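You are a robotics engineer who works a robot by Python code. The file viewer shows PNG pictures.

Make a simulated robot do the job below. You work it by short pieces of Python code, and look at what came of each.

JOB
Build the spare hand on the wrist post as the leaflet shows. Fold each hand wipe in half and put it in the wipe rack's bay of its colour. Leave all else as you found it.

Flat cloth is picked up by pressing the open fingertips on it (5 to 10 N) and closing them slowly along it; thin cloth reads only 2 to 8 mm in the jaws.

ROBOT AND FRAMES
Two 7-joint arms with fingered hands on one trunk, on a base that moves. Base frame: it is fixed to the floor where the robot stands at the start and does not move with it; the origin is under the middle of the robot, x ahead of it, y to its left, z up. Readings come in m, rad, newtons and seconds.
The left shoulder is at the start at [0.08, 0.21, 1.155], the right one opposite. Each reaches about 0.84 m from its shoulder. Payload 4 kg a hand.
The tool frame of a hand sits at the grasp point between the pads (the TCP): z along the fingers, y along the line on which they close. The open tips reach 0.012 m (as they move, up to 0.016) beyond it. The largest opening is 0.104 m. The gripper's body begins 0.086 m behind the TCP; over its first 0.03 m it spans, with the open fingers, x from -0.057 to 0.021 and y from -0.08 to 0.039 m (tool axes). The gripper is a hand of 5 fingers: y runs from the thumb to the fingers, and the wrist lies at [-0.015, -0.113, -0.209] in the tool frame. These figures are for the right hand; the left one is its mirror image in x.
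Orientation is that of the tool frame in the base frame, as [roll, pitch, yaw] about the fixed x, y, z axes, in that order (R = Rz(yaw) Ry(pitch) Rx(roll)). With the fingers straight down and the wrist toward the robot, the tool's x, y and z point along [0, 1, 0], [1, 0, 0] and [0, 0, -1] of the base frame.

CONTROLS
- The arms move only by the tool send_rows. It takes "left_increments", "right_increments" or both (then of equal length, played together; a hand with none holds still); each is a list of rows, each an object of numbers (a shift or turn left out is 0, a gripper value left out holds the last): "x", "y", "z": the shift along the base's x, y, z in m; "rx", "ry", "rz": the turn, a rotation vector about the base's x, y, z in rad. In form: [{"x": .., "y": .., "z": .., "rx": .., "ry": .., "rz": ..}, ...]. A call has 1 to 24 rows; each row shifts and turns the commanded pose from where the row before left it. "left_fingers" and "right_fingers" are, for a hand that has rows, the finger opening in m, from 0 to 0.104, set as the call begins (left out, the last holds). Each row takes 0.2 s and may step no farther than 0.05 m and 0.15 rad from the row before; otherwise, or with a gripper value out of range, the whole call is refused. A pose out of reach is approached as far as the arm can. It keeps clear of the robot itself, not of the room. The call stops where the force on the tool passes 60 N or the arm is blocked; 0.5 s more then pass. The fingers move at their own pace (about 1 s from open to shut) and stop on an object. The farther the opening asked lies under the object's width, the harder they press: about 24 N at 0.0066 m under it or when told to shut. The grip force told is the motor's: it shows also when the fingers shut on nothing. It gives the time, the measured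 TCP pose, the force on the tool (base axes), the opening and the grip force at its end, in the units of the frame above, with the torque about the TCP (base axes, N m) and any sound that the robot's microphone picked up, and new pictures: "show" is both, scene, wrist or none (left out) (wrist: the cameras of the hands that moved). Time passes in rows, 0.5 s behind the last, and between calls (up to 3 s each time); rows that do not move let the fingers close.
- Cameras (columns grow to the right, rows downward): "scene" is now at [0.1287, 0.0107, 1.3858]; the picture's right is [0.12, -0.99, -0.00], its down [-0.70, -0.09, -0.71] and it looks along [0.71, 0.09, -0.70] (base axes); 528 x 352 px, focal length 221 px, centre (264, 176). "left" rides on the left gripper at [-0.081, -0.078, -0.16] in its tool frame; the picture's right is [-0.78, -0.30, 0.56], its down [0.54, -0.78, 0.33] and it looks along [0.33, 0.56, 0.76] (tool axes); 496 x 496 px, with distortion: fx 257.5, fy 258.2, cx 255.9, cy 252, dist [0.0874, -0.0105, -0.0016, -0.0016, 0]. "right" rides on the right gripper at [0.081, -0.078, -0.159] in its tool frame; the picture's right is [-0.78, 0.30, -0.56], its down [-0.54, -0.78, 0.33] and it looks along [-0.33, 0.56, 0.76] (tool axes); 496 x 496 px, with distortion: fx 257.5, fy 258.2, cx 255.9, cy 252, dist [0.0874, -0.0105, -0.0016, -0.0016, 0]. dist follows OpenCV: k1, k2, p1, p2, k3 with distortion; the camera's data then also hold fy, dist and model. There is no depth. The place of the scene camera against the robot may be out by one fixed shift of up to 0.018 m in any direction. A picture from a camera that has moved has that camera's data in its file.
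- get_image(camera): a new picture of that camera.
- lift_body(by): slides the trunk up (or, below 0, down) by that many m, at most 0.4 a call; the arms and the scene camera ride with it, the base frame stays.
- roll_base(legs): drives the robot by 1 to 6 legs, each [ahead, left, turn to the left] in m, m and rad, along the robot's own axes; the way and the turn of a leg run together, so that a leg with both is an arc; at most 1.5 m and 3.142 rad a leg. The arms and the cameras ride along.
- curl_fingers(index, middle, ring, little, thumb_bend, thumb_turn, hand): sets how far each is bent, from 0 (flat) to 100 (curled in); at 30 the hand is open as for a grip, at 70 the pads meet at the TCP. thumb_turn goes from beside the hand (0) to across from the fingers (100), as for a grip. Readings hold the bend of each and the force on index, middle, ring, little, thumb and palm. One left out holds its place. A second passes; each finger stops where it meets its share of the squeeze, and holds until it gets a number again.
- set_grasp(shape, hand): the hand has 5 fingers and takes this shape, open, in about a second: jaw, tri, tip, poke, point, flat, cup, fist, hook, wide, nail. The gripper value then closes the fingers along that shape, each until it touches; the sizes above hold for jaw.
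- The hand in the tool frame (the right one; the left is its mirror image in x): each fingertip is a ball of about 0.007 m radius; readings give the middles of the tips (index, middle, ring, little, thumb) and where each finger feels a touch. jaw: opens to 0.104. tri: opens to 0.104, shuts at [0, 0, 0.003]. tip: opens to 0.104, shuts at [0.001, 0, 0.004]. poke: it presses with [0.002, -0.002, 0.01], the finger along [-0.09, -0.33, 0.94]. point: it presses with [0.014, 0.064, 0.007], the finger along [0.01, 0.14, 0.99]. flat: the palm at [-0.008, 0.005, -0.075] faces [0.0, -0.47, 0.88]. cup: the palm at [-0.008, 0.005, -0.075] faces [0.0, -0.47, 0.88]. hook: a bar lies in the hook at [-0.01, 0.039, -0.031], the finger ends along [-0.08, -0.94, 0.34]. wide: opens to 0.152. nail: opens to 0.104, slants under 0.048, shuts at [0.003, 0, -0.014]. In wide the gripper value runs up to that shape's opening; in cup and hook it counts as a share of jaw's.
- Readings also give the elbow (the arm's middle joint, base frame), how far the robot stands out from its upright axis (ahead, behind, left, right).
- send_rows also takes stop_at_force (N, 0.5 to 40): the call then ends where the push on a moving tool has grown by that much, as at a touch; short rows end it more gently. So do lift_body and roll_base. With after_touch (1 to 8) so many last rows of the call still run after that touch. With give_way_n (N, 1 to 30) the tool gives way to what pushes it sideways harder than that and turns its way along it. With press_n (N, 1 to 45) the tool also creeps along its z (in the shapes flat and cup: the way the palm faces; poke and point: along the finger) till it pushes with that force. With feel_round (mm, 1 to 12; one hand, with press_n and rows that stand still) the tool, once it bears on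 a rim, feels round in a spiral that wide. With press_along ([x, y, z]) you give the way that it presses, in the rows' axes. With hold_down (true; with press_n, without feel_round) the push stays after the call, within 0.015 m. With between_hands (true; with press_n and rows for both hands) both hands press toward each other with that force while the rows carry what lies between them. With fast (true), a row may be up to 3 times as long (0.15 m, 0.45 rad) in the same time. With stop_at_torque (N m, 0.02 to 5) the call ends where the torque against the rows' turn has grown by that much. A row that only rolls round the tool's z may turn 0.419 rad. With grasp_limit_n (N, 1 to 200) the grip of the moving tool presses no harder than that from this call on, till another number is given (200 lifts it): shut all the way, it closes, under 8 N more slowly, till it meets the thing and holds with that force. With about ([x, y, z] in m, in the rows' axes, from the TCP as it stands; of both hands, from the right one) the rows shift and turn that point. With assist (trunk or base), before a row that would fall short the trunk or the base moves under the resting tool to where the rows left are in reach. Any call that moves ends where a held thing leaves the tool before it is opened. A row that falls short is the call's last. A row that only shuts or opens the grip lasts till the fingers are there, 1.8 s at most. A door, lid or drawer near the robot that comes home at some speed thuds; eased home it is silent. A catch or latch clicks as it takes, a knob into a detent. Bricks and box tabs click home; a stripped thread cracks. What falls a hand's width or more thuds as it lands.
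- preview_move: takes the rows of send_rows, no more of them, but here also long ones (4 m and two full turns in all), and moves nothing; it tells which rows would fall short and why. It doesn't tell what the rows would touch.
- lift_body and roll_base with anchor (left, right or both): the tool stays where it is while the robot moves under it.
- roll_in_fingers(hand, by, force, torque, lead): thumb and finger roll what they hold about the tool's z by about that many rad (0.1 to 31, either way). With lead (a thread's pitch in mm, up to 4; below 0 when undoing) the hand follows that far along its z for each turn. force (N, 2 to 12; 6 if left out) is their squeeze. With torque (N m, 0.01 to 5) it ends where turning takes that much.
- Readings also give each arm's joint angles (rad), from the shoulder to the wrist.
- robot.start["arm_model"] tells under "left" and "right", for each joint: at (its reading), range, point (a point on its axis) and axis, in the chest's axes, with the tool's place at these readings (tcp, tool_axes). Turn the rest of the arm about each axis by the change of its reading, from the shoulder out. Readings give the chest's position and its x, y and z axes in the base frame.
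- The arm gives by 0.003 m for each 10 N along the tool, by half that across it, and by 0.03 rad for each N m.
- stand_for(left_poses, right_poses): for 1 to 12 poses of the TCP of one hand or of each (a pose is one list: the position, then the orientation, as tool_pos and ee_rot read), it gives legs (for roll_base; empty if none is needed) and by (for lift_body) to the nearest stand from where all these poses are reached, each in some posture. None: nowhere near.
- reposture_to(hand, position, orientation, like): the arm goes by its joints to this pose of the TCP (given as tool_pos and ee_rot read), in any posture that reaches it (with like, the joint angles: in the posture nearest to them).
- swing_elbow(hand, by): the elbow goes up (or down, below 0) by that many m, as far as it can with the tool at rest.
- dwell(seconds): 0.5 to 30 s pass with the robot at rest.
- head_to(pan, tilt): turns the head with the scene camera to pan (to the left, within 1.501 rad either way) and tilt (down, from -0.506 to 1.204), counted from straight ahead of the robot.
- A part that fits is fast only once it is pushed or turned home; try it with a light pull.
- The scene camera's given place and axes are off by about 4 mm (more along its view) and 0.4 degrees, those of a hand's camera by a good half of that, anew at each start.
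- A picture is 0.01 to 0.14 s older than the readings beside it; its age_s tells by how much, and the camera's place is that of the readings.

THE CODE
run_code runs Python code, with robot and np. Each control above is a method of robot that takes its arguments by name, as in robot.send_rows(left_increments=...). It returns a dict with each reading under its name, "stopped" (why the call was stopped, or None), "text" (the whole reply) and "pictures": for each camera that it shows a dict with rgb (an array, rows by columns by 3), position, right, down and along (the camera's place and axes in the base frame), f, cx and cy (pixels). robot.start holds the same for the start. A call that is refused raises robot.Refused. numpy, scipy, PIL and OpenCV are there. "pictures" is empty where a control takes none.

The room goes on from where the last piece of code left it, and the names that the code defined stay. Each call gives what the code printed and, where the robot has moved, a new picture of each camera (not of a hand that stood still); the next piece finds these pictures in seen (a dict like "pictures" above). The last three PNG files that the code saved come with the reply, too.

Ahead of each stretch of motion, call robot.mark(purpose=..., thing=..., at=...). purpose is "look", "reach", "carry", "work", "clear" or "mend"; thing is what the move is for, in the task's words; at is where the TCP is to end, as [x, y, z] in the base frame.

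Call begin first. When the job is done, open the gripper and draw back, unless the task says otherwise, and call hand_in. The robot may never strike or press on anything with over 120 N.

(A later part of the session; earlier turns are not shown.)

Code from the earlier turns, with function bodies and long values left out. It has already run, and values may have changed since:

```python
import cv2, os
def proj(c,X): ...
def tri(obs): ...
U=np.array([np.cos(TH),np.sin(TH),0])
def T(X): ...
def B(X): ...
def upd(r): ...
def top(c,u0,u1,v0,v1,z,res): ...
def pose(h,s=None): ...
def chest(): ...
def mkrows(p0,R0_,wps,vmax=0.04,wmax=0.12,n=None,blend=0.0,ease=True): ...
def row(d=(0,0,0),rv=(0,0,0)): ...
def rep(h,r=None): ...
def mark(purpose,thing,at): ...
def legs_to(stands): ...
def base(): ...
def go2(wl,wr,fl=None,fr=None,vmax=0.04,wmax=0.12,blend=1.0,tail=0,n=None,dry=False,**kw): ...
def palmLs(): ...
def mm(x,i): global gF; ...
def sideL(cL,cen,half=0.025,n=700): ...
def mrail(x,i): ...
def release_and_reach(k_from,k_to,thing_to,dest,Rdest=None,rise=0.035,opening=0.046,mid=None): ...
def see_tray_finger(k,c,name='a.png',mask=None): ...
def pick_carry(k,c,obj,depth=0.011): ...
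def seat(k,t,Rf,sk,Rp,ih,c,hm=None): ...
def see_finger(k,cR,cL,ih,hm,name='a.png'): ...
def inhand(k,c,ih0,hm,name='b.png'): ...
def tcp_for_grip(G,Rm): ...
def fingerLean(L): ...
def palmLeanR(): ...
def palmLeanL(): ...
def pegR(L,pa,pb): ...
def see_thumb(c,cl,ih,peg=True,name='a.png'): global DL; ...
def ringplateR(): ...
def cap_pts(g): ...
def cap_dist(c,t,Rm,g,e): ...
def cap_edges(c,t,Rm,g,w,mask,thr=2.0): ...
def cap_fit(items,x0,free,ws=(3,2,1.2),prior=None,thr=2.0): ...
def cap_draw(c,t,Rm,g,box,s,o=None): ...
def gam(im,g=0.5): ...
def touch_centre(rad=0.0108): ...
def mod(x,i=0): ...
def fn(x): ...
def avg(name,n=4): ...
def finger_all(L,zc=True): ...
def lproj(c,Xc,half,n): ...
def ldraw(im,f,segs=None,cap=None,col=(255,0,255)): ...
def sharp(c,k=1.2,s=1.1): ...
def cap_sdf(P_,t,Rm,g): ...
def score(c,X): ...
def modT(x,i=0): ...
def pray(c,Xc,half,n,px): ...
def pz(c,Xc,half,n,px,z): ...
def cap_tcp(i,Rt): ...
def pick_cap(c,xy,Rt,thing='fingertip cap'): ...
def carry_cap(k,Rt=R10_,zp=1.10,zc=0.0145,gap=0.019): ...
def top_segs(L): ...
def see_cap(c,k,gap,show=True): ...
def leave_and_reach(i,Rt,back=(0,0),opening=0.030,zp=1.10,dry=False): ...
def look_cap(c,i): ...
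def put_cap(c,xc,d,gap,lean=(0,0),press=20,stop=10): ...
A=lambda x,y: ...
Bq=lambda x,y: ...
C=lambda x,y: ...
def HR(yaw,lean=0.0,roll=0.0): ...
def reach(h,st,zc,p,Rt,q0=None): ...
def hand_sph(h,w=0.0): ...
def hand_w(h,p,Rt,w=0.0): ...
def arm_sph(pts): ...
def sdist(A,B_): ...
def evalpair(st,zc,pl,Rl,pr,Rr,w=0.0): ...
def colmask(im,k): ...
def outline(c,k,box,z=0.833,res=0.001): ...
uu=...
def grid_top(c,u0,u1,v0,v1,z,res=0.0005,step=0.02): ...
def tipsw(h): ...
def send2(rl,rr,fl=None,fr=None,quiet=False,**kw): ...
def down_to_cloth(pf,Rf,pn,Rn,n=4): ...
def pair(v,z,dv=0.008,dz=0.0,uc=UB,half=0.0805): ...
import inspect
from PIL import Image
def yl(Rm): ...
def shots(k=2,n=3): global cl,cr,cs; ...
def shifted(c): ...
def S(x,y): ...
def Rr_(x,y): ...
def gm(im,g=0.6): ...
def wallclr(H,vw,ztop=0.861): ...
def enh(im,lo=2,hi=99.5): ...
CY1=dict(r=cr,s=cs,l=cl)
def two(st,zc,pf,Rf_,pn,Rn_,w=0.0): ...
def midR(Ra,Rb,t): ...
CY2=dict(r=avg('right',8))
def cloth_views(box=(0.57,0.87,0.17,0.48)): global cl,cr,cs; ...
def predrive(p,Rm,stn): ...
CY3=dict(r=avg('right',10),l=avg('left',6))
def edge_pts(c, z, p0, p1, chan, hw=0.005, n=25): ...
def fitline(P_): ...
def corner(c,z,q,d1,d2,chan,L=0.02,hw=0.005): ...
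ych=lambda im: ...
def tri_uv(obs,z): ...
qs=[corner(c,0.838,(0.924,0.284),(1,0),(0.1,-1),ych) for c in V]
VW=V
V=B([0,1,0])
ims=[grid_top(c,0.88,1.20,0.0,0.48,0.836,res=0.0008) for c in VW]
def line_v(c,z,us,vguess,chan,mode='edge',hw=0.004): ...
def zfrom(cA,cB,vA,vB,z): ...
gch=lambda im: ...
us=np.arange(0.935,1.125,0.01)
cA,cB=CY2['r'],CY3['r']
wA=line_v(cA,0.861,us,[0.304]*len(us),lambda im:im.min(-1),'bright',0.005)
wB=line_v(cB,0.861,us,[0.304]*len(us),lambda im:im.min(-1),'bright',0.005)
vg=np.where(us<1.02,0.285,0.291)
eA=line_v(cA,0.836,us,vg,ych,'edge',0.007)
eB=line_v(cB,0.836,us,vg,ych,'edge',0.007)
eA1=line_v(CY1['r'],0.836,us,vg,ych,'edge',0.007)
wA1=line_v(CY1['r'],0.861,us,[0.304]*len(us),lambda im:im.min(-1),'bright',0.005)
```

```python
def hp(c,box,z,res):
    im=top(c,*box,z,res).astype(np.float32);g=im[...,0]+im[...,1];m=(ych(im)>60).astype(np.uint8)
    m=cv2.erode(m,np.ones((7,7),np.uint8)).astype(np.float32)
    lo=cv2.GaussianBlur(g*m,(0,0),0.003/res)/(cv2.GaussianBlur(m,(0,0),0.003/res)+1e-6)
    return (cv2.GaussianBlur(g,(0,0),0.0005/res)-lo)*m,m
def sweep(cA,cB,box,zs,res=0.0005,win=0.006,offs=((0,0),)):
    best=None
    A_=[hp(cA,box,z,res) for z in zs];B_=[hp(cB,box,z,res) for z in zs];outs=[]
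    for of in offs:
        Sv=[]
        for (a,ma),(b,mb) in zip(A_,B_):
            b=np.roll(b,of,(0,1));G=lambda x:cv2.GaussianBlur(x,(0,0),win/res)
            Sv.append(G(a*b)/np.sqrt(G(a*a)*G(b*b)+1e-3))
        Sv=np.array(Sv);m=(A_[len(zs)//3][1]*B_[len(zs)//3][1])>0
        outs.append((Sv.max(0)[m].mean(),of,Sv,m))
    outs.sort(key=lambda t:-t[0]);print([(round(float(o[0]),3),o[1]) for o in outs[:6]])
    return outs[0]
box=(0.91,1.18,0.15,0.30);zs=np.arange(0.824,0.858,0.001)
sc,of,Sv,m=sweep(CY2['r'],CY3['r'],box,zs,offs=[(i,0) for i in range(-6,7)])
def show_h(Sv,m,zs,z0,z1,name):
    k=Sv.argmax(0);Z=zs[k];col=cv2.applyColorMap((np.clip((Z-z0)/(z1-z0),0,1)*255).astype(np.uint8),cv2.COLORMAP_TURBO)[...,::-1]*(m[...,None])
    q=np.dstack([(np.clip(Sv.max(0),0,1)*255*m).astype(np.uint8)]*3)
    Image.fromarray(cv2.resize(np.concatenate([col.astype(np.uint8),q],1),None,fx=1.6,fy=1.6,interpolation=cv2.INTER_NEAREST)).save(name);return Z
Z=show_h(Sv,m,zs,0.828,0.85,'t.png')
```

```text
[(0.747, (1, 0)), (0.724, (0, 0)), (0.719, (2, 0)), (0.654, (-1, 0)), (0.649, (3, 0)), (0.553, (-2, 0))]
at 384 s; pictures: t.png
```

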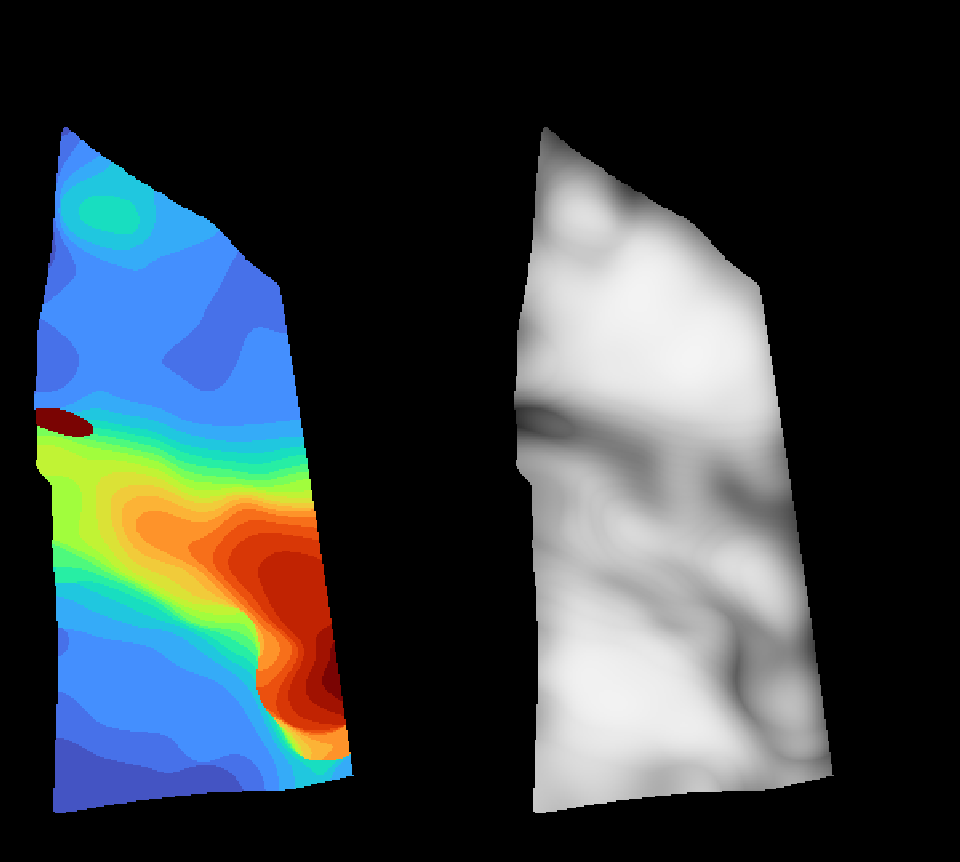

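```python
import matplotlib;matplotlib.use('Agg');import matplotlib.pyplot as plt
zs=np.arange(0.826,0.854,0.00025)
res_={}
for n,(a,b) in dict(A=(CY2['r'],CY3['r']),B=(CY1['r'],CY3['r'])).items():
    sc,of,Sv,m=sweep(a,b,box,zs[::4],win=0.004,offs=[(i,0) for i in range(-4,5)])
    sc,of,Sv,m=sweep(a,b,box,zs,win=0.004,offs=[of]);res_[n]=(zs[Sv.argmax(0)],m,Sv.max(0))
fig,ax=plt.subplots(2,1,figsize=(12,9))
uu=box[1]-np.arange(m.shape[0])*0.0005
for k,n in enumerate('AB'):
    Z,m,Qs=res_[n]
    for v in (0.278,0.265,0.25,0.235,0.22):
        j=int((box[3]-v)/0.0005);ok=m[:,j]&(Qs[:,j]>0.45);ax[k].plot(uu[ok],Z[ok,j],'.',ms=2,label=str(v))
    ax[k].grid();ax[k].legend()
fig.savefig('t.png')
```

```text
Traceback (most recent call last):
  File "code220", line 2, in <module>
    import matplotlib;matplotlib.use('Agg');import matplotlib.pyplot as plt
    ^^^^^^^^^^^^^^^^^
ModuleNotFoundError: No module named 'matplotlib'
at 384 s; pictures: none, as the robot has not moved
```

```python
zs=np.arange(0.826,0.854,0.00025)
res_={}
for n,(a,b) in dict(A=(CY2['r'],CY3['r']),B=(CY1['r'],CY3['r'])).items():
    sc,of,Sv,m=sweep(a,b,box,zs[::4],win=0.004,offs=[(i,0) for i in range(-4,5)])
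    sc,of,Sv,m=sweep(a,b,box,zs,win=0.004,offs=[of]);res_[n]=(zs[Sv.argmax(0)],m,Sv.max(0))
vs=np.arange(0.29,0.185,-0.01)
for n in 'AB':
    Z,m,Qs=res_[n];print(n,'     ',' '.join('%5.2f'%v for v in vs))
    for u in list(np.arange(1.12,1.04,-0.02))+list(np.arange(1.04,0.925,-0.0075)):
        i=int(round((box[1]-u)/0.0005))
        print('%.4f '%u,' '.join(('%5.1f'%((Z[i,j]-0.83)*1000) if m[i,j] and Qs[i,j]>0.45 else '    .') for j in [int(round((box[3]-v)/0.0005)) for v in vs]))
```

```text
[(0.796, (1, 0)), (0.771, (0, 0)), (0.769, (2, 0)), (0.697, (-1, 0)), (0.696, (3, 0)), (0.593, (4, 0))]
[(0.803, (1, 0))]
[(0.748, (-2, 0)), (0.74, (-1, 0)), (0.695, (-3, 0)), (0.673, (0, 0)), (0.6, (-4, 0)), (0.565, (1, 0))]
[(0.755, (-2, 0))]
A        0.29  0.28  0.27  0.26  0.25  0.24  0.23  0.22  0.21  0.20  0.19
1.1200      .   1.2   4.5   4.0     .     .     .     .     .     .     .
1.1000      .   0.7   2.2   3.0   2.2   2.0   2.0     .     .     .     .
1.0800      .   2.7   2.2   2.2   1.7   1.5   1.5   1.7     .     .     .
1.0600      .   1.5   2.7   1.7   1.7   1.5   1.5   1.5   1.7     .     .
1.0400      .   9.2   8.5   8.0   6.7   4.7   3.7   4.0   4.5     .     .
1.0400      .   9.2   8.5   8.0   6.7   4.7   3.7   4.0   4.5     .     .
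1.0325      .  10.0  10.5  10.5  10.0   7.2   7.0   6.0   7.5     .     .
1.0250      .   9.0  11.5  12.5  12.2  10.2  10.7  11.0  10.2     .     .
1.0175      .   9.0  10.7  13.5  14.2  13.2  14.2  15.2  14.7     .     .
1.0100      .   8.5  10.2  12.5  14.2  15.0  16.2  17.2  17.2     .     .
1.0025      .   4.5   7.0  10.5  11.7  12.5  16.5  17.7  18.2     .     .
0.9950      .   5.2   4.5   6.0   8.0  11.5  14.2  17.0  18.2  17.2     .
0.9875      .   2.5   3.5   4.0   5.0   8.0  10.0  14.5  18.2  17.5     .
0.9800      .   1.0   2.2   2.5   2.7   3.7   6.0   8.2  14.7  20.2     .
0.9725      .   1.2   2.2   1.5   2.2   2.7   3.7   4.7  15.2  19.7     .
0.9650      .   1.2   2.0   1.7   1.5   2.2   2.2   4.0  17.5  20.5     .
0.9575      .   1.5   2.0   1.7   1.5   1.7   2.0   3.0  17.5  18.7     .
0.9500      .   0.2   1.0   1.5   1.5   1.5   1.7   2.2   8.0  13.5     .
0.9425      .  -0.0   0.2   0.7   1.2   1.5   1.2   1.7   3.2   5.0     .
0.9350      .  -0.3  -0.0   0.2   0.7   0.2  -0.0   1.2   2.7     .     .
0.9275      .  -0.8     .     .     .     .     .     .     .     .     .
B        0.29  0.28  0.27  0.26  0.25  0.24  0.23  0.22  0.21  0.20  0.19
1.1200      .     .     .     .     .     .     .     .     .     .     .
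1.1000      .   2.7   3.5     .     .     .     .     .     .     .     .
1.0800      .     .   3.2   3.2   2.5   2.2     .     .     .     .     .
1.0600      .     .   3.7   3.2   2.7   2.7   3.5     .     .     .     .
1.0400      .     .   9.7   9.7   8.7   6.2     .     .     .     .     .
1.0400      .     .   9.7   9.7   8.7   6.2     .     .     .     .     .
1.0325      .     .  12.0  12.5  11.7   9.0     .     .     .     .     .
1.0250      .     .  13.0  14.0  13.7  12.2     .     .     .     .     .
1.0175      .  11.7  12.7  15.2  15.7  15.2  17.2     .     .     .     .
1.0100      .   9.7  12.0  14.0  15.5  16.5  18.0  19.0     .     .     .
1.0025      .   7.0   9.2  12.2  13.5  14.5  17.5  19.2     .     .     .
0.9950      .   6.0   6.5   8.0   9.5  13.5  15.5  18.2  19.5     .     .
0.9875      .   4.5   5.5   6.5   6.7  10.0  11.0  15.7  19.0  19.0     .
0.9800      .   3.7   4.5   4.7   4.7   5.5   7.2   8.7  16.2  21.2     .
0.9725      .   4.0   4.2   4.0   4.0   4.5   5.7   7.0  16.7  21.7     .
0.9650      .   4.2   4.2   4.0   3.7   4.0   4.2   5.5  19.0  22.5     .
0.9575      .   4.0   4.0   4.0   4.2   4.2   4.2   5.2  18.7  19.5     .
0.9500      .   3.2   3.5   3.5   3.7   3.5   3.7   4.2   8.7  15.5     .
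0.9425      .   2.5   2.7   3.0   3.5   3.5   3.5   3.7   5.7   7.7     .
0.9350      .   2.0   2.0   3.2   3.5     .   4.5   4.0   5.7     .     .
0.9275      .   1.2     .     .     .     .     .     .     .     .     .
at 384 s; pictures: none, as the robot has not moved
```

```python
for st_ in [(0.38,0.40,-0.35),(0.38,0.38,-0.35),(0.38,0.39,-0.38)]:
    print(st_)
    for v,z in [(0.26,0.975),(0.424,0.866)]:
        print('  ',v,two(st_,1.25,np.array([1.116,v,z]),HR(-1.68,0.30,0),np.array([0.944,v,z]),HR(1.32,0.06,0)))
print(legs_to([(0.38,0.39,-0.36)]))
```

```text
(0.38, 0.4, -0.35)
   0.26 L e0.000 a0.00 m0.13 d0.595 elb[0.8  0.49 1.18] | R e0.000 a0.00 m0.66 d0.543 elb[0.63 0.07 1.13] | gap 0.048 ob 0.191
   0.424 L e0.000 a0.00 m0.31 d0.584 elb[0.79 0.6  1.11] | R e0.000 a0.00 m0.35 d0.581 elb[0.64 0.2  1.1 ] | gap 0.048 ob 0.293
(0.38, 0.38, -0.35)
   0.26 L e0.000 a0.00 m0.25 d0.588 elb[0.81 0.5  1.17] | R e0.000 a0.00 m0.62 d0.542 elb[0.63 0.07 1.12] | gap 0.048 ob 0.186
   0.424 L e0.000 a0.00 m0.32 d0.583 elb[0.79 0.59 1.11] | R e0.000 a0.00 m0.29 d0.586 elb[0.64 0.2  1.11] | gap 0.048 ob 0.294
(0.38, 0.39, -0.38)
   0.26 L e0.000 a0.00 m0.30 d0.585 elb[0.81 0.5  1.16] | R e0.000 a0.00 m0.61 d0.549 elb[0.63 0.08 1.12] | gap 0.048 ob 0.199
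   0.424 L e0.000 a0.00 m0.38 d0.579 elb[0.79 0.6  1.1 ] | R e0.000 a0.00 m0.23 d0.590 elb[0.64 0.21 1.11] | gap 0.048 ob 0.308
[[-0.0150844549218392, 0.12093345395899713, 0.030000000000000027]]
at 384 s; pictures: none, as the robot has not moved
```

```python
r=upd(robot.roll_base(legs=legs_to([(0.38,0.39,-0.36)]),anchor='both'))
rep('left');rep('right',r);print(base(),chest()[0])
cs=avg('scene',4);cl=avg('left',3);cr=avg('right',3)
ims=[grid_top(c,0.87,1.21,0.10,0.50,0.861,res=0.0009) for c in (shifted(cs),cl,cr)]
Image.fromarray(np.concatenate(ims,1)).save('t.png')
```

```text
left p [0.9617 0.3151 1.0114] rot [ 0.0968 -0.0903 -1.5755] F [-2.7  0.3 -0.7] M [-0.01 -0.01  0.01] w 0.0015 g 22.4 ff [0.1, 0.0, 0.0, 0.0, 0.0, 0.0] q [0.459, 0.92, -0.648, 1.374, 1.021, -1.59, -0.84]
right p [0.788  0.3211 1.0096] rot [-0.0259 -0.0241  1.5362] F [ 2.8  0.4 -0.4] M [-0.01 -0.02  0.04] w 0.0 g 22.0 ff [0.1, 0.0, 0.0, 0.0, 0.1, 0.1] q [0.119, 0.986, -0.951, 1.497, 1.323, -1.562, -0.785]
[ 0.3791  0.3865 -0.366 ] [0.3836 0.387  1.2509]
at 388 s; pictures: scene, t.png
```

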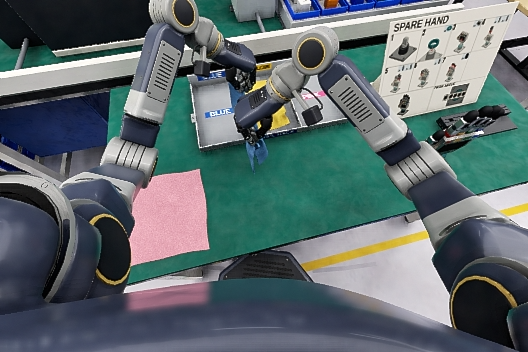

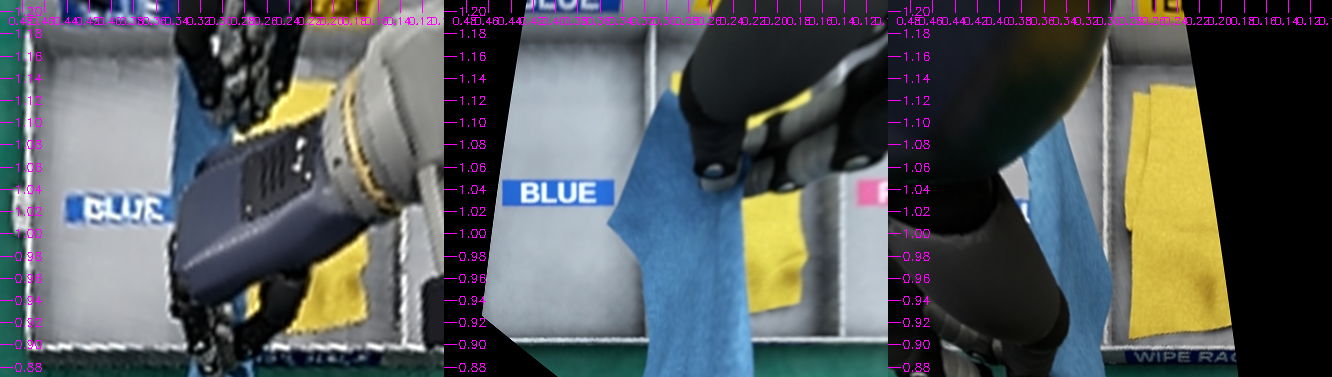

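```python
def shift_between(cA,cB,box,z,res=0.0005):
    a=top(cA,*box,z,res).astype(np.float32).mean(-1);b=top(cB,*box,z,res).astype(np.float32).mean(-1)
    mg=int(0.015/res);Rr=cv2.matchTemplate(b,a[mg:-mg,mg:-mg],cv2.TM_CCOEFF_NORMED);y,x=np.unravel_index(Rr.argmax(),Rr.shape)
    return np.round([-(y-mg)*res,-(x-mg)*res],4),round(float(Rr.max()),3)
print(shift_between(CY3['r'],cr,(0.89,1.19,0.225,0.32),0.84))
print(shift_between(CY3['l'],cl,(0.99,1.10,0.34,0.46),0.835))
print(shift_between(CY3['l'],cl,(0.88,1.0,0.08,0.22),0.85))
```

```text
(array([-0.0005, -0.0015]), 0.988)
(array([0.002, 0.   ]), 0.991)
(array([ 0.001 , -0.0025]), 0.993)
at 388 s; pictures: none, as the robot has not moved
```

```python
def pr2(v,z,uf=1.1175,un=0.9455,dv=0.0): return np.array([uf,v+dv/2,z]),np.array([un,v-dv/2,z])
RfA=HR(-1.68,0.30,0.0);RnA=HR(1.34,0.06,0.0)
mark('carry','blue hand wipe',pr2(0.427,0.868)[0])
W=[(0.262,0.995),(0.265,0.965),(0.30,0.957),(0.335,0.942)]
wl=[(pr2(v,z)[0],RfA) for v,z in W];wr=[(pr2(v,z)[1],RnA) for v,z in W]
pl,Rl=pose('left');pr,Rr=pose('right')
# one flowing call: quicker on the way in, slow over the wall
rl=mkrows(pl,Rl,wl[:1],n=8)+mkrows(wl[0][0],RfA,wl[1:],n=9,blend=0.6)
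rr=mkrows(pr,Rr,wr[:1],n=8)+mkrows(wr[0][0],RnA,wr[1:],n=9,blend=0.6)
print(robot.preview_move(left_increments=rl,right_increments=rr)['text'][:200])
```

```text
every row is in reach
left fingertips at the last pose, as now bent (base frame): [[1.044, 0.502, 0.936], [1.057, 0.51, 0.939], [1.074, 0.512, 0.948], [1.085, 0.511, 0.966], [1.045, 0.516, 0.939]]
rig
at 388 s; pictures: scene
```

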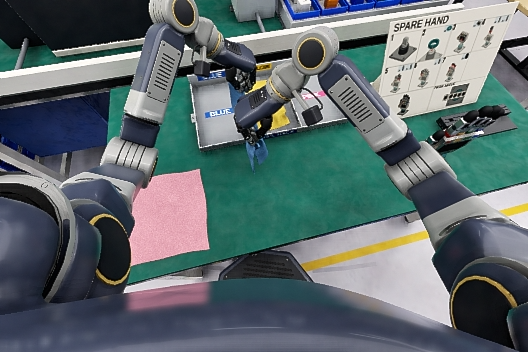

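```python
r=send2(rl,rr)
shots()
```

```text
left p [1.1181 0.3341 0.9391] rot [ 0.2487 -0.233  -1.6684] F [-3.2  0.1 -0.1] M [ 0.02  0.04 -0.01] w 0.0015 g 21.8 ff [0.0, 0.1, 0.1, 0.0, 0.0, 0.0] q [0.304, 1.161, -0.543, 0.532, 1.068, -1.25, -1.543]
right p [0.9472 0.3336 0.9422] rot [-0.0424 -0.0507  1.3361] F [ 2.5 -1.  -0.5] M [-0.01 -0.01  0.06] w 0.0 g 22.3 ff [0.1, 0.1, 0.0, 0.1, 0.0, 0.0] q [-0.206, 1.148, -0.845, 0.695, 1.29, -1.246, -1.084]
  >> left joints allow a turn about the tool's z of: [0.175, -1.571]
  >> right joints allow a turn about the tool's z of: [2.443, -0.349]
at 392 s; pictures: scene, right, left, s.png, l.png, r.png
```

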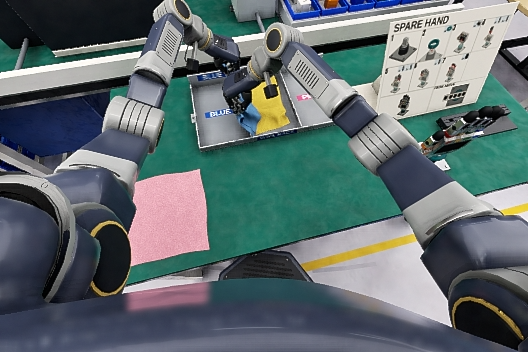

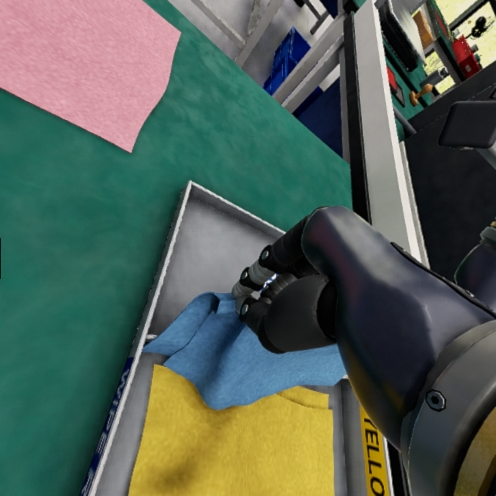

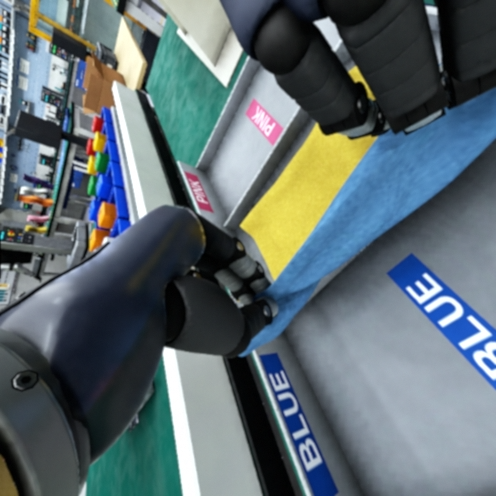

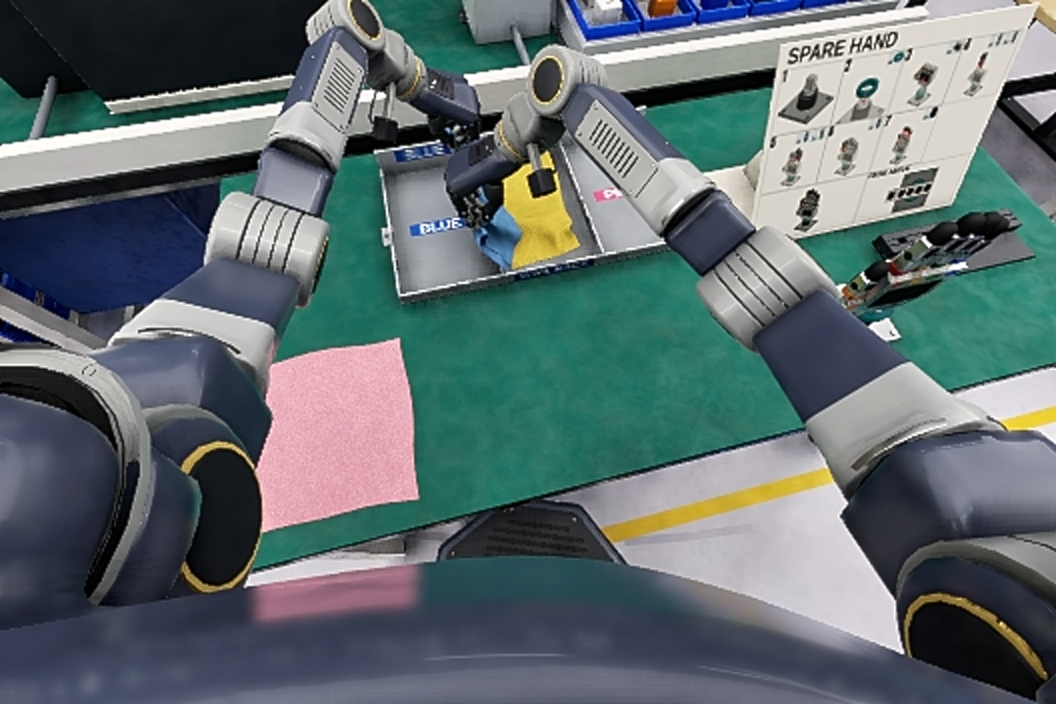

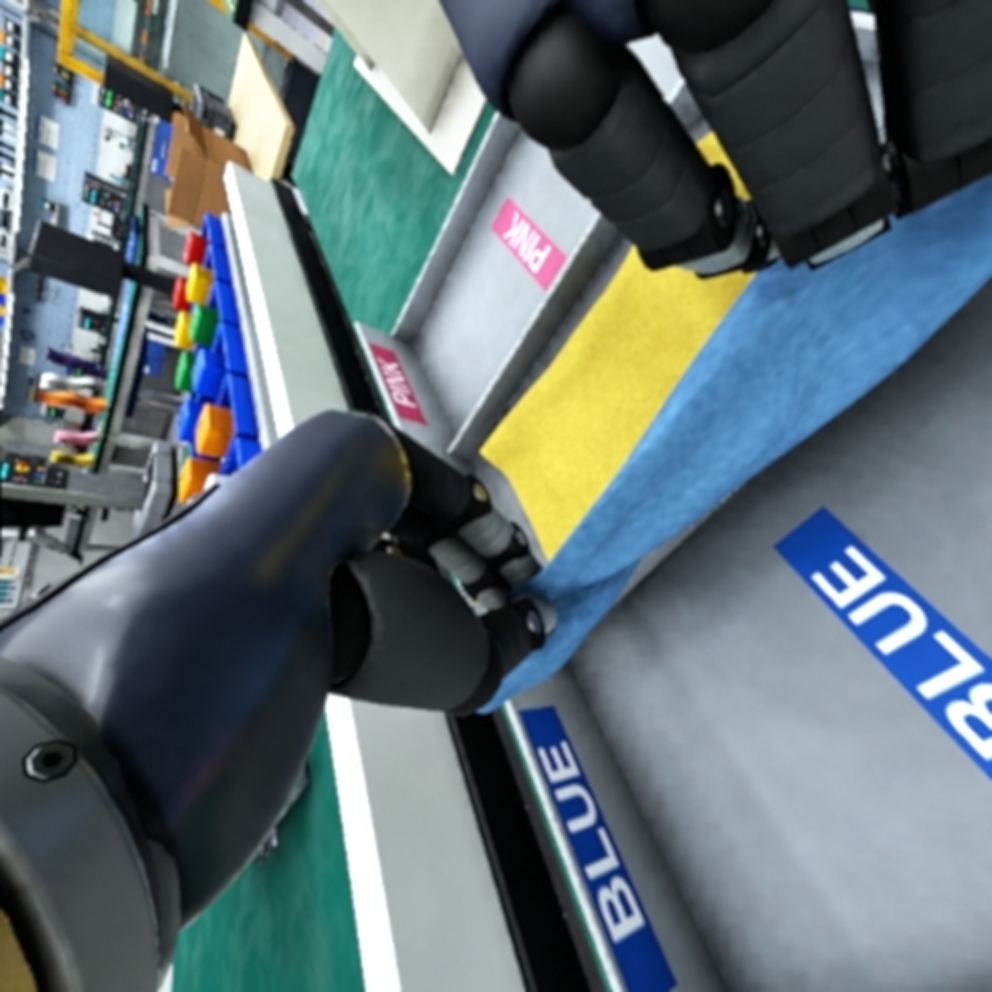

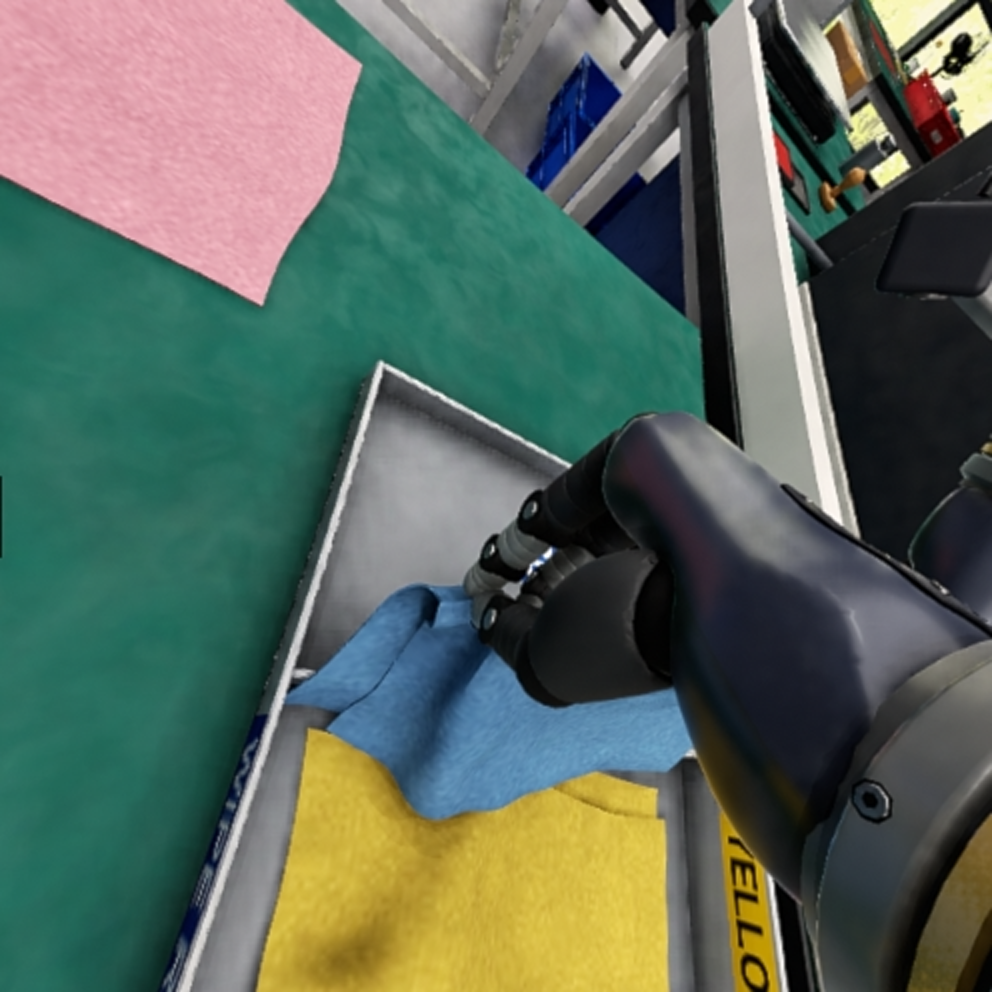

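```python
W=[(0.375,0.914),(0.41,0.889),(0.426,0.868)]
RfE=HR(-1.66,0.31,-0.05);RnE=HR(1.36,0.06,-0.03)
wl=[(pr2(v,z,1.120,0.949)[0],RfE) for v,z in W];wr=[(pr2(v,z,1.120,0.949)[1],RnE) for v,z in W]
print('clear',wallclr(hand_w('left',wl[-1][0],RfE,0.026),0.477),wallclr(hand_w('right',wr[-1][0],RnE,0.026),0.474))
r=go2(wl,wr,vmax=0.014,blend=0.6,tail=1)
def bay_views(v0,v1):
    global cs,cl,cr
    cs=avg('scene',6);cr=avg('right',4);cl=avg('left',3)
    ims=[grid_top(c,0.88,1.20,v0,v1,0.838,res=0.0005) for c in (shifted(cs),cl,cr)]
    Image.fromarray(np.concatenate(ims,1)).save('t.png')
    Image.fromarray(cv2.resize(cr['rgb'],None,fx=2,fy=2,interpolation=cv2.INTER_CUBIC)).save('r.png')
    Image.fromarray(cv2.resize(cl['rgb'],None,fx=2,fy=2,interpolation=cv2.INTER_CUBIC)).save('l.png')
bay_views(0.285,0.495)
```

```text
clear 0.015366890707536811 0.009724773858285468
left p [1.1197 0.4272 0.8697] rot [ 0.2213 -0.2692 -1.6351] F [-2.7  0.  -0.1] M [ 0.01  0.01 -0.02] w 0.0015 g 22.0 ff [0.0, 0.0, 0.0, 0.1, 0.0, 0.0] q [0.466, 1.052, -0.518, 0.463, 1.15, -1.215, -1.806]
right p [0.9491 0.4254 0.8659] rot [-0.0626 -0.0362  1.3653] F [3.  0.5 1.1] M [-0.   -0.03  0.06] w 0.0 g 22.1 ff [0.1, 0.0, 0.1, 0.0, 0.0, 0.1] q [-0.545, 1.185, -0.785, 0.251, 1.316, -1.023, -1.244]
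  >> left joints allow a turn about the tool's z of: [0.175, -1.571]
  >> right joints allow a turn about the tool's z of: [2.094, 0.0]
at 394 s; pictures: scene, right, left, t.png, r.png, l.png
```

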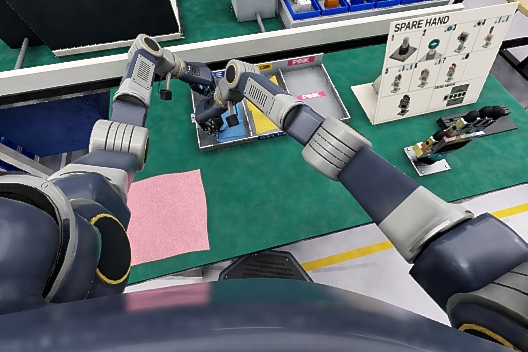

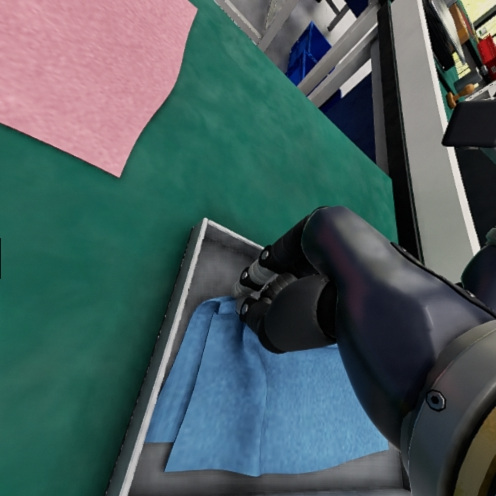

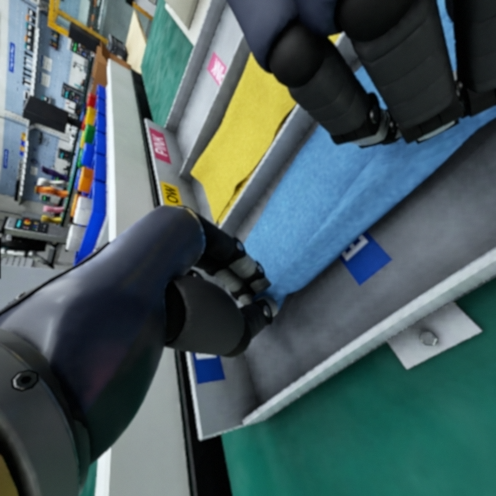

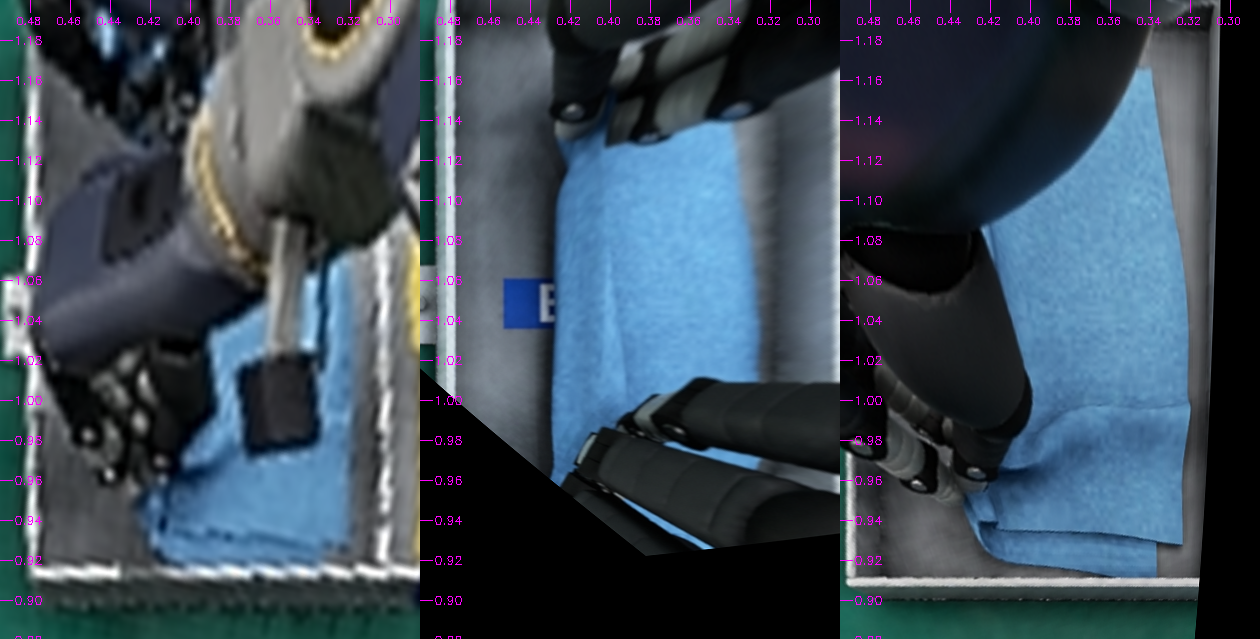

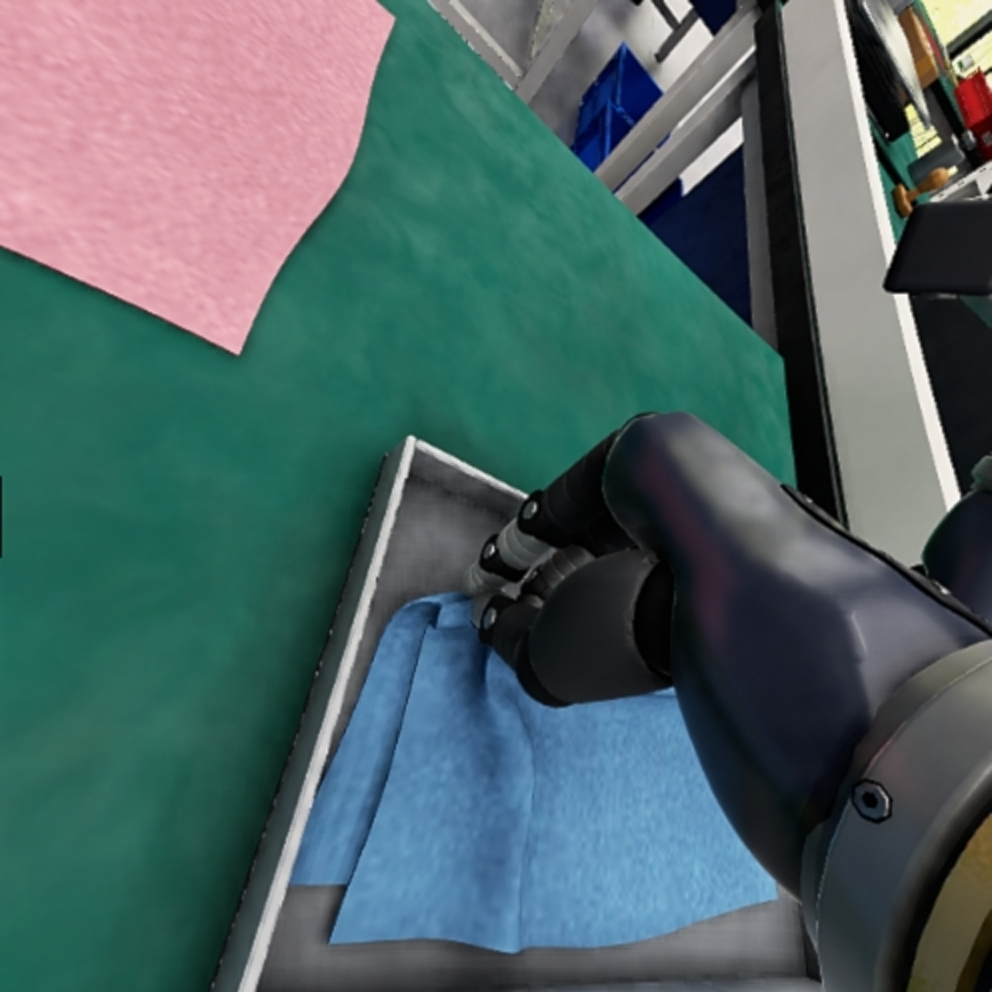

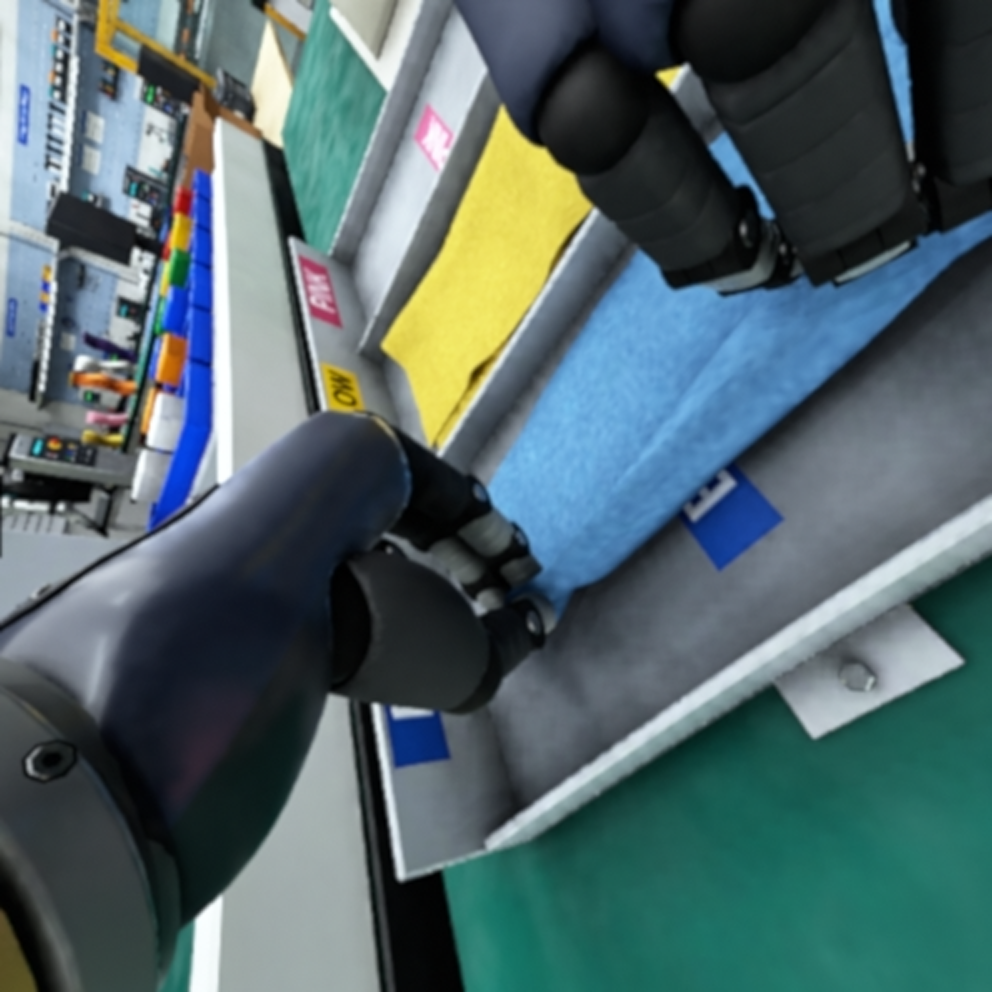

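```python
pl,Rl=pose('left');pr,Rr=pose('right')
mark('clear','blue hand wipe',pl+[-0.03,0.0,0.085])
rl=[row(),row()]+mkrows(pl,Rl,[(pl+[0,-0.002,0.03],None),(pl+[-0.03,0.0,0.085],None)],vmax=0.018,blend=1.0)
rr=[row(),row()]+mkrows(pr,Rr,[(pr+[0,-0.002,0.03],None),(pr+[-0.03,0.0,0.085],None)],vmax=0.018,blend=1.0)
r=send2(rl,rr,0.026,0.026)
bay_views(0.285,0.495)
CB1=dict(r=avg('right',8),l=avg('left',6),s=cs)
```

```text
left p [1.0884 0.4262 0.9554] rot [ 0.2211 -0.2679 -1.637 ] F [-0.4  0.5  0.4] M [ 0.    0.01 -0.03] w 0.025 g 0.1 ff [0.0, 0.0, 0.1, 0.1, 0.0, 0.0] q [0.583, 1.007, -0.571, 0.894, 1.107, -1.412, -1.513]
right p [0.9191 0.4269 0.9524] rot [-0.0627 -0.0361  1.3613] F [ 0.1 -0.3  0.8] M [0.04 0.   0.01] w 0.0268 g 0.1 ff [0.0, 0.0, 0.0, 0.0, 0.1, 0.0] q [-0.349, 1.164, -0.913, 0.766, 1.244, -1.19, -0.874]
  >> left joints allow a turn about the tool's z of: [0.873, -1.571]
  >> right joints allow a turn about the tool's z of: [2.443, -0.349]
at 398 s; pictures: scene, right, left, t.png, r.png, l.png
```

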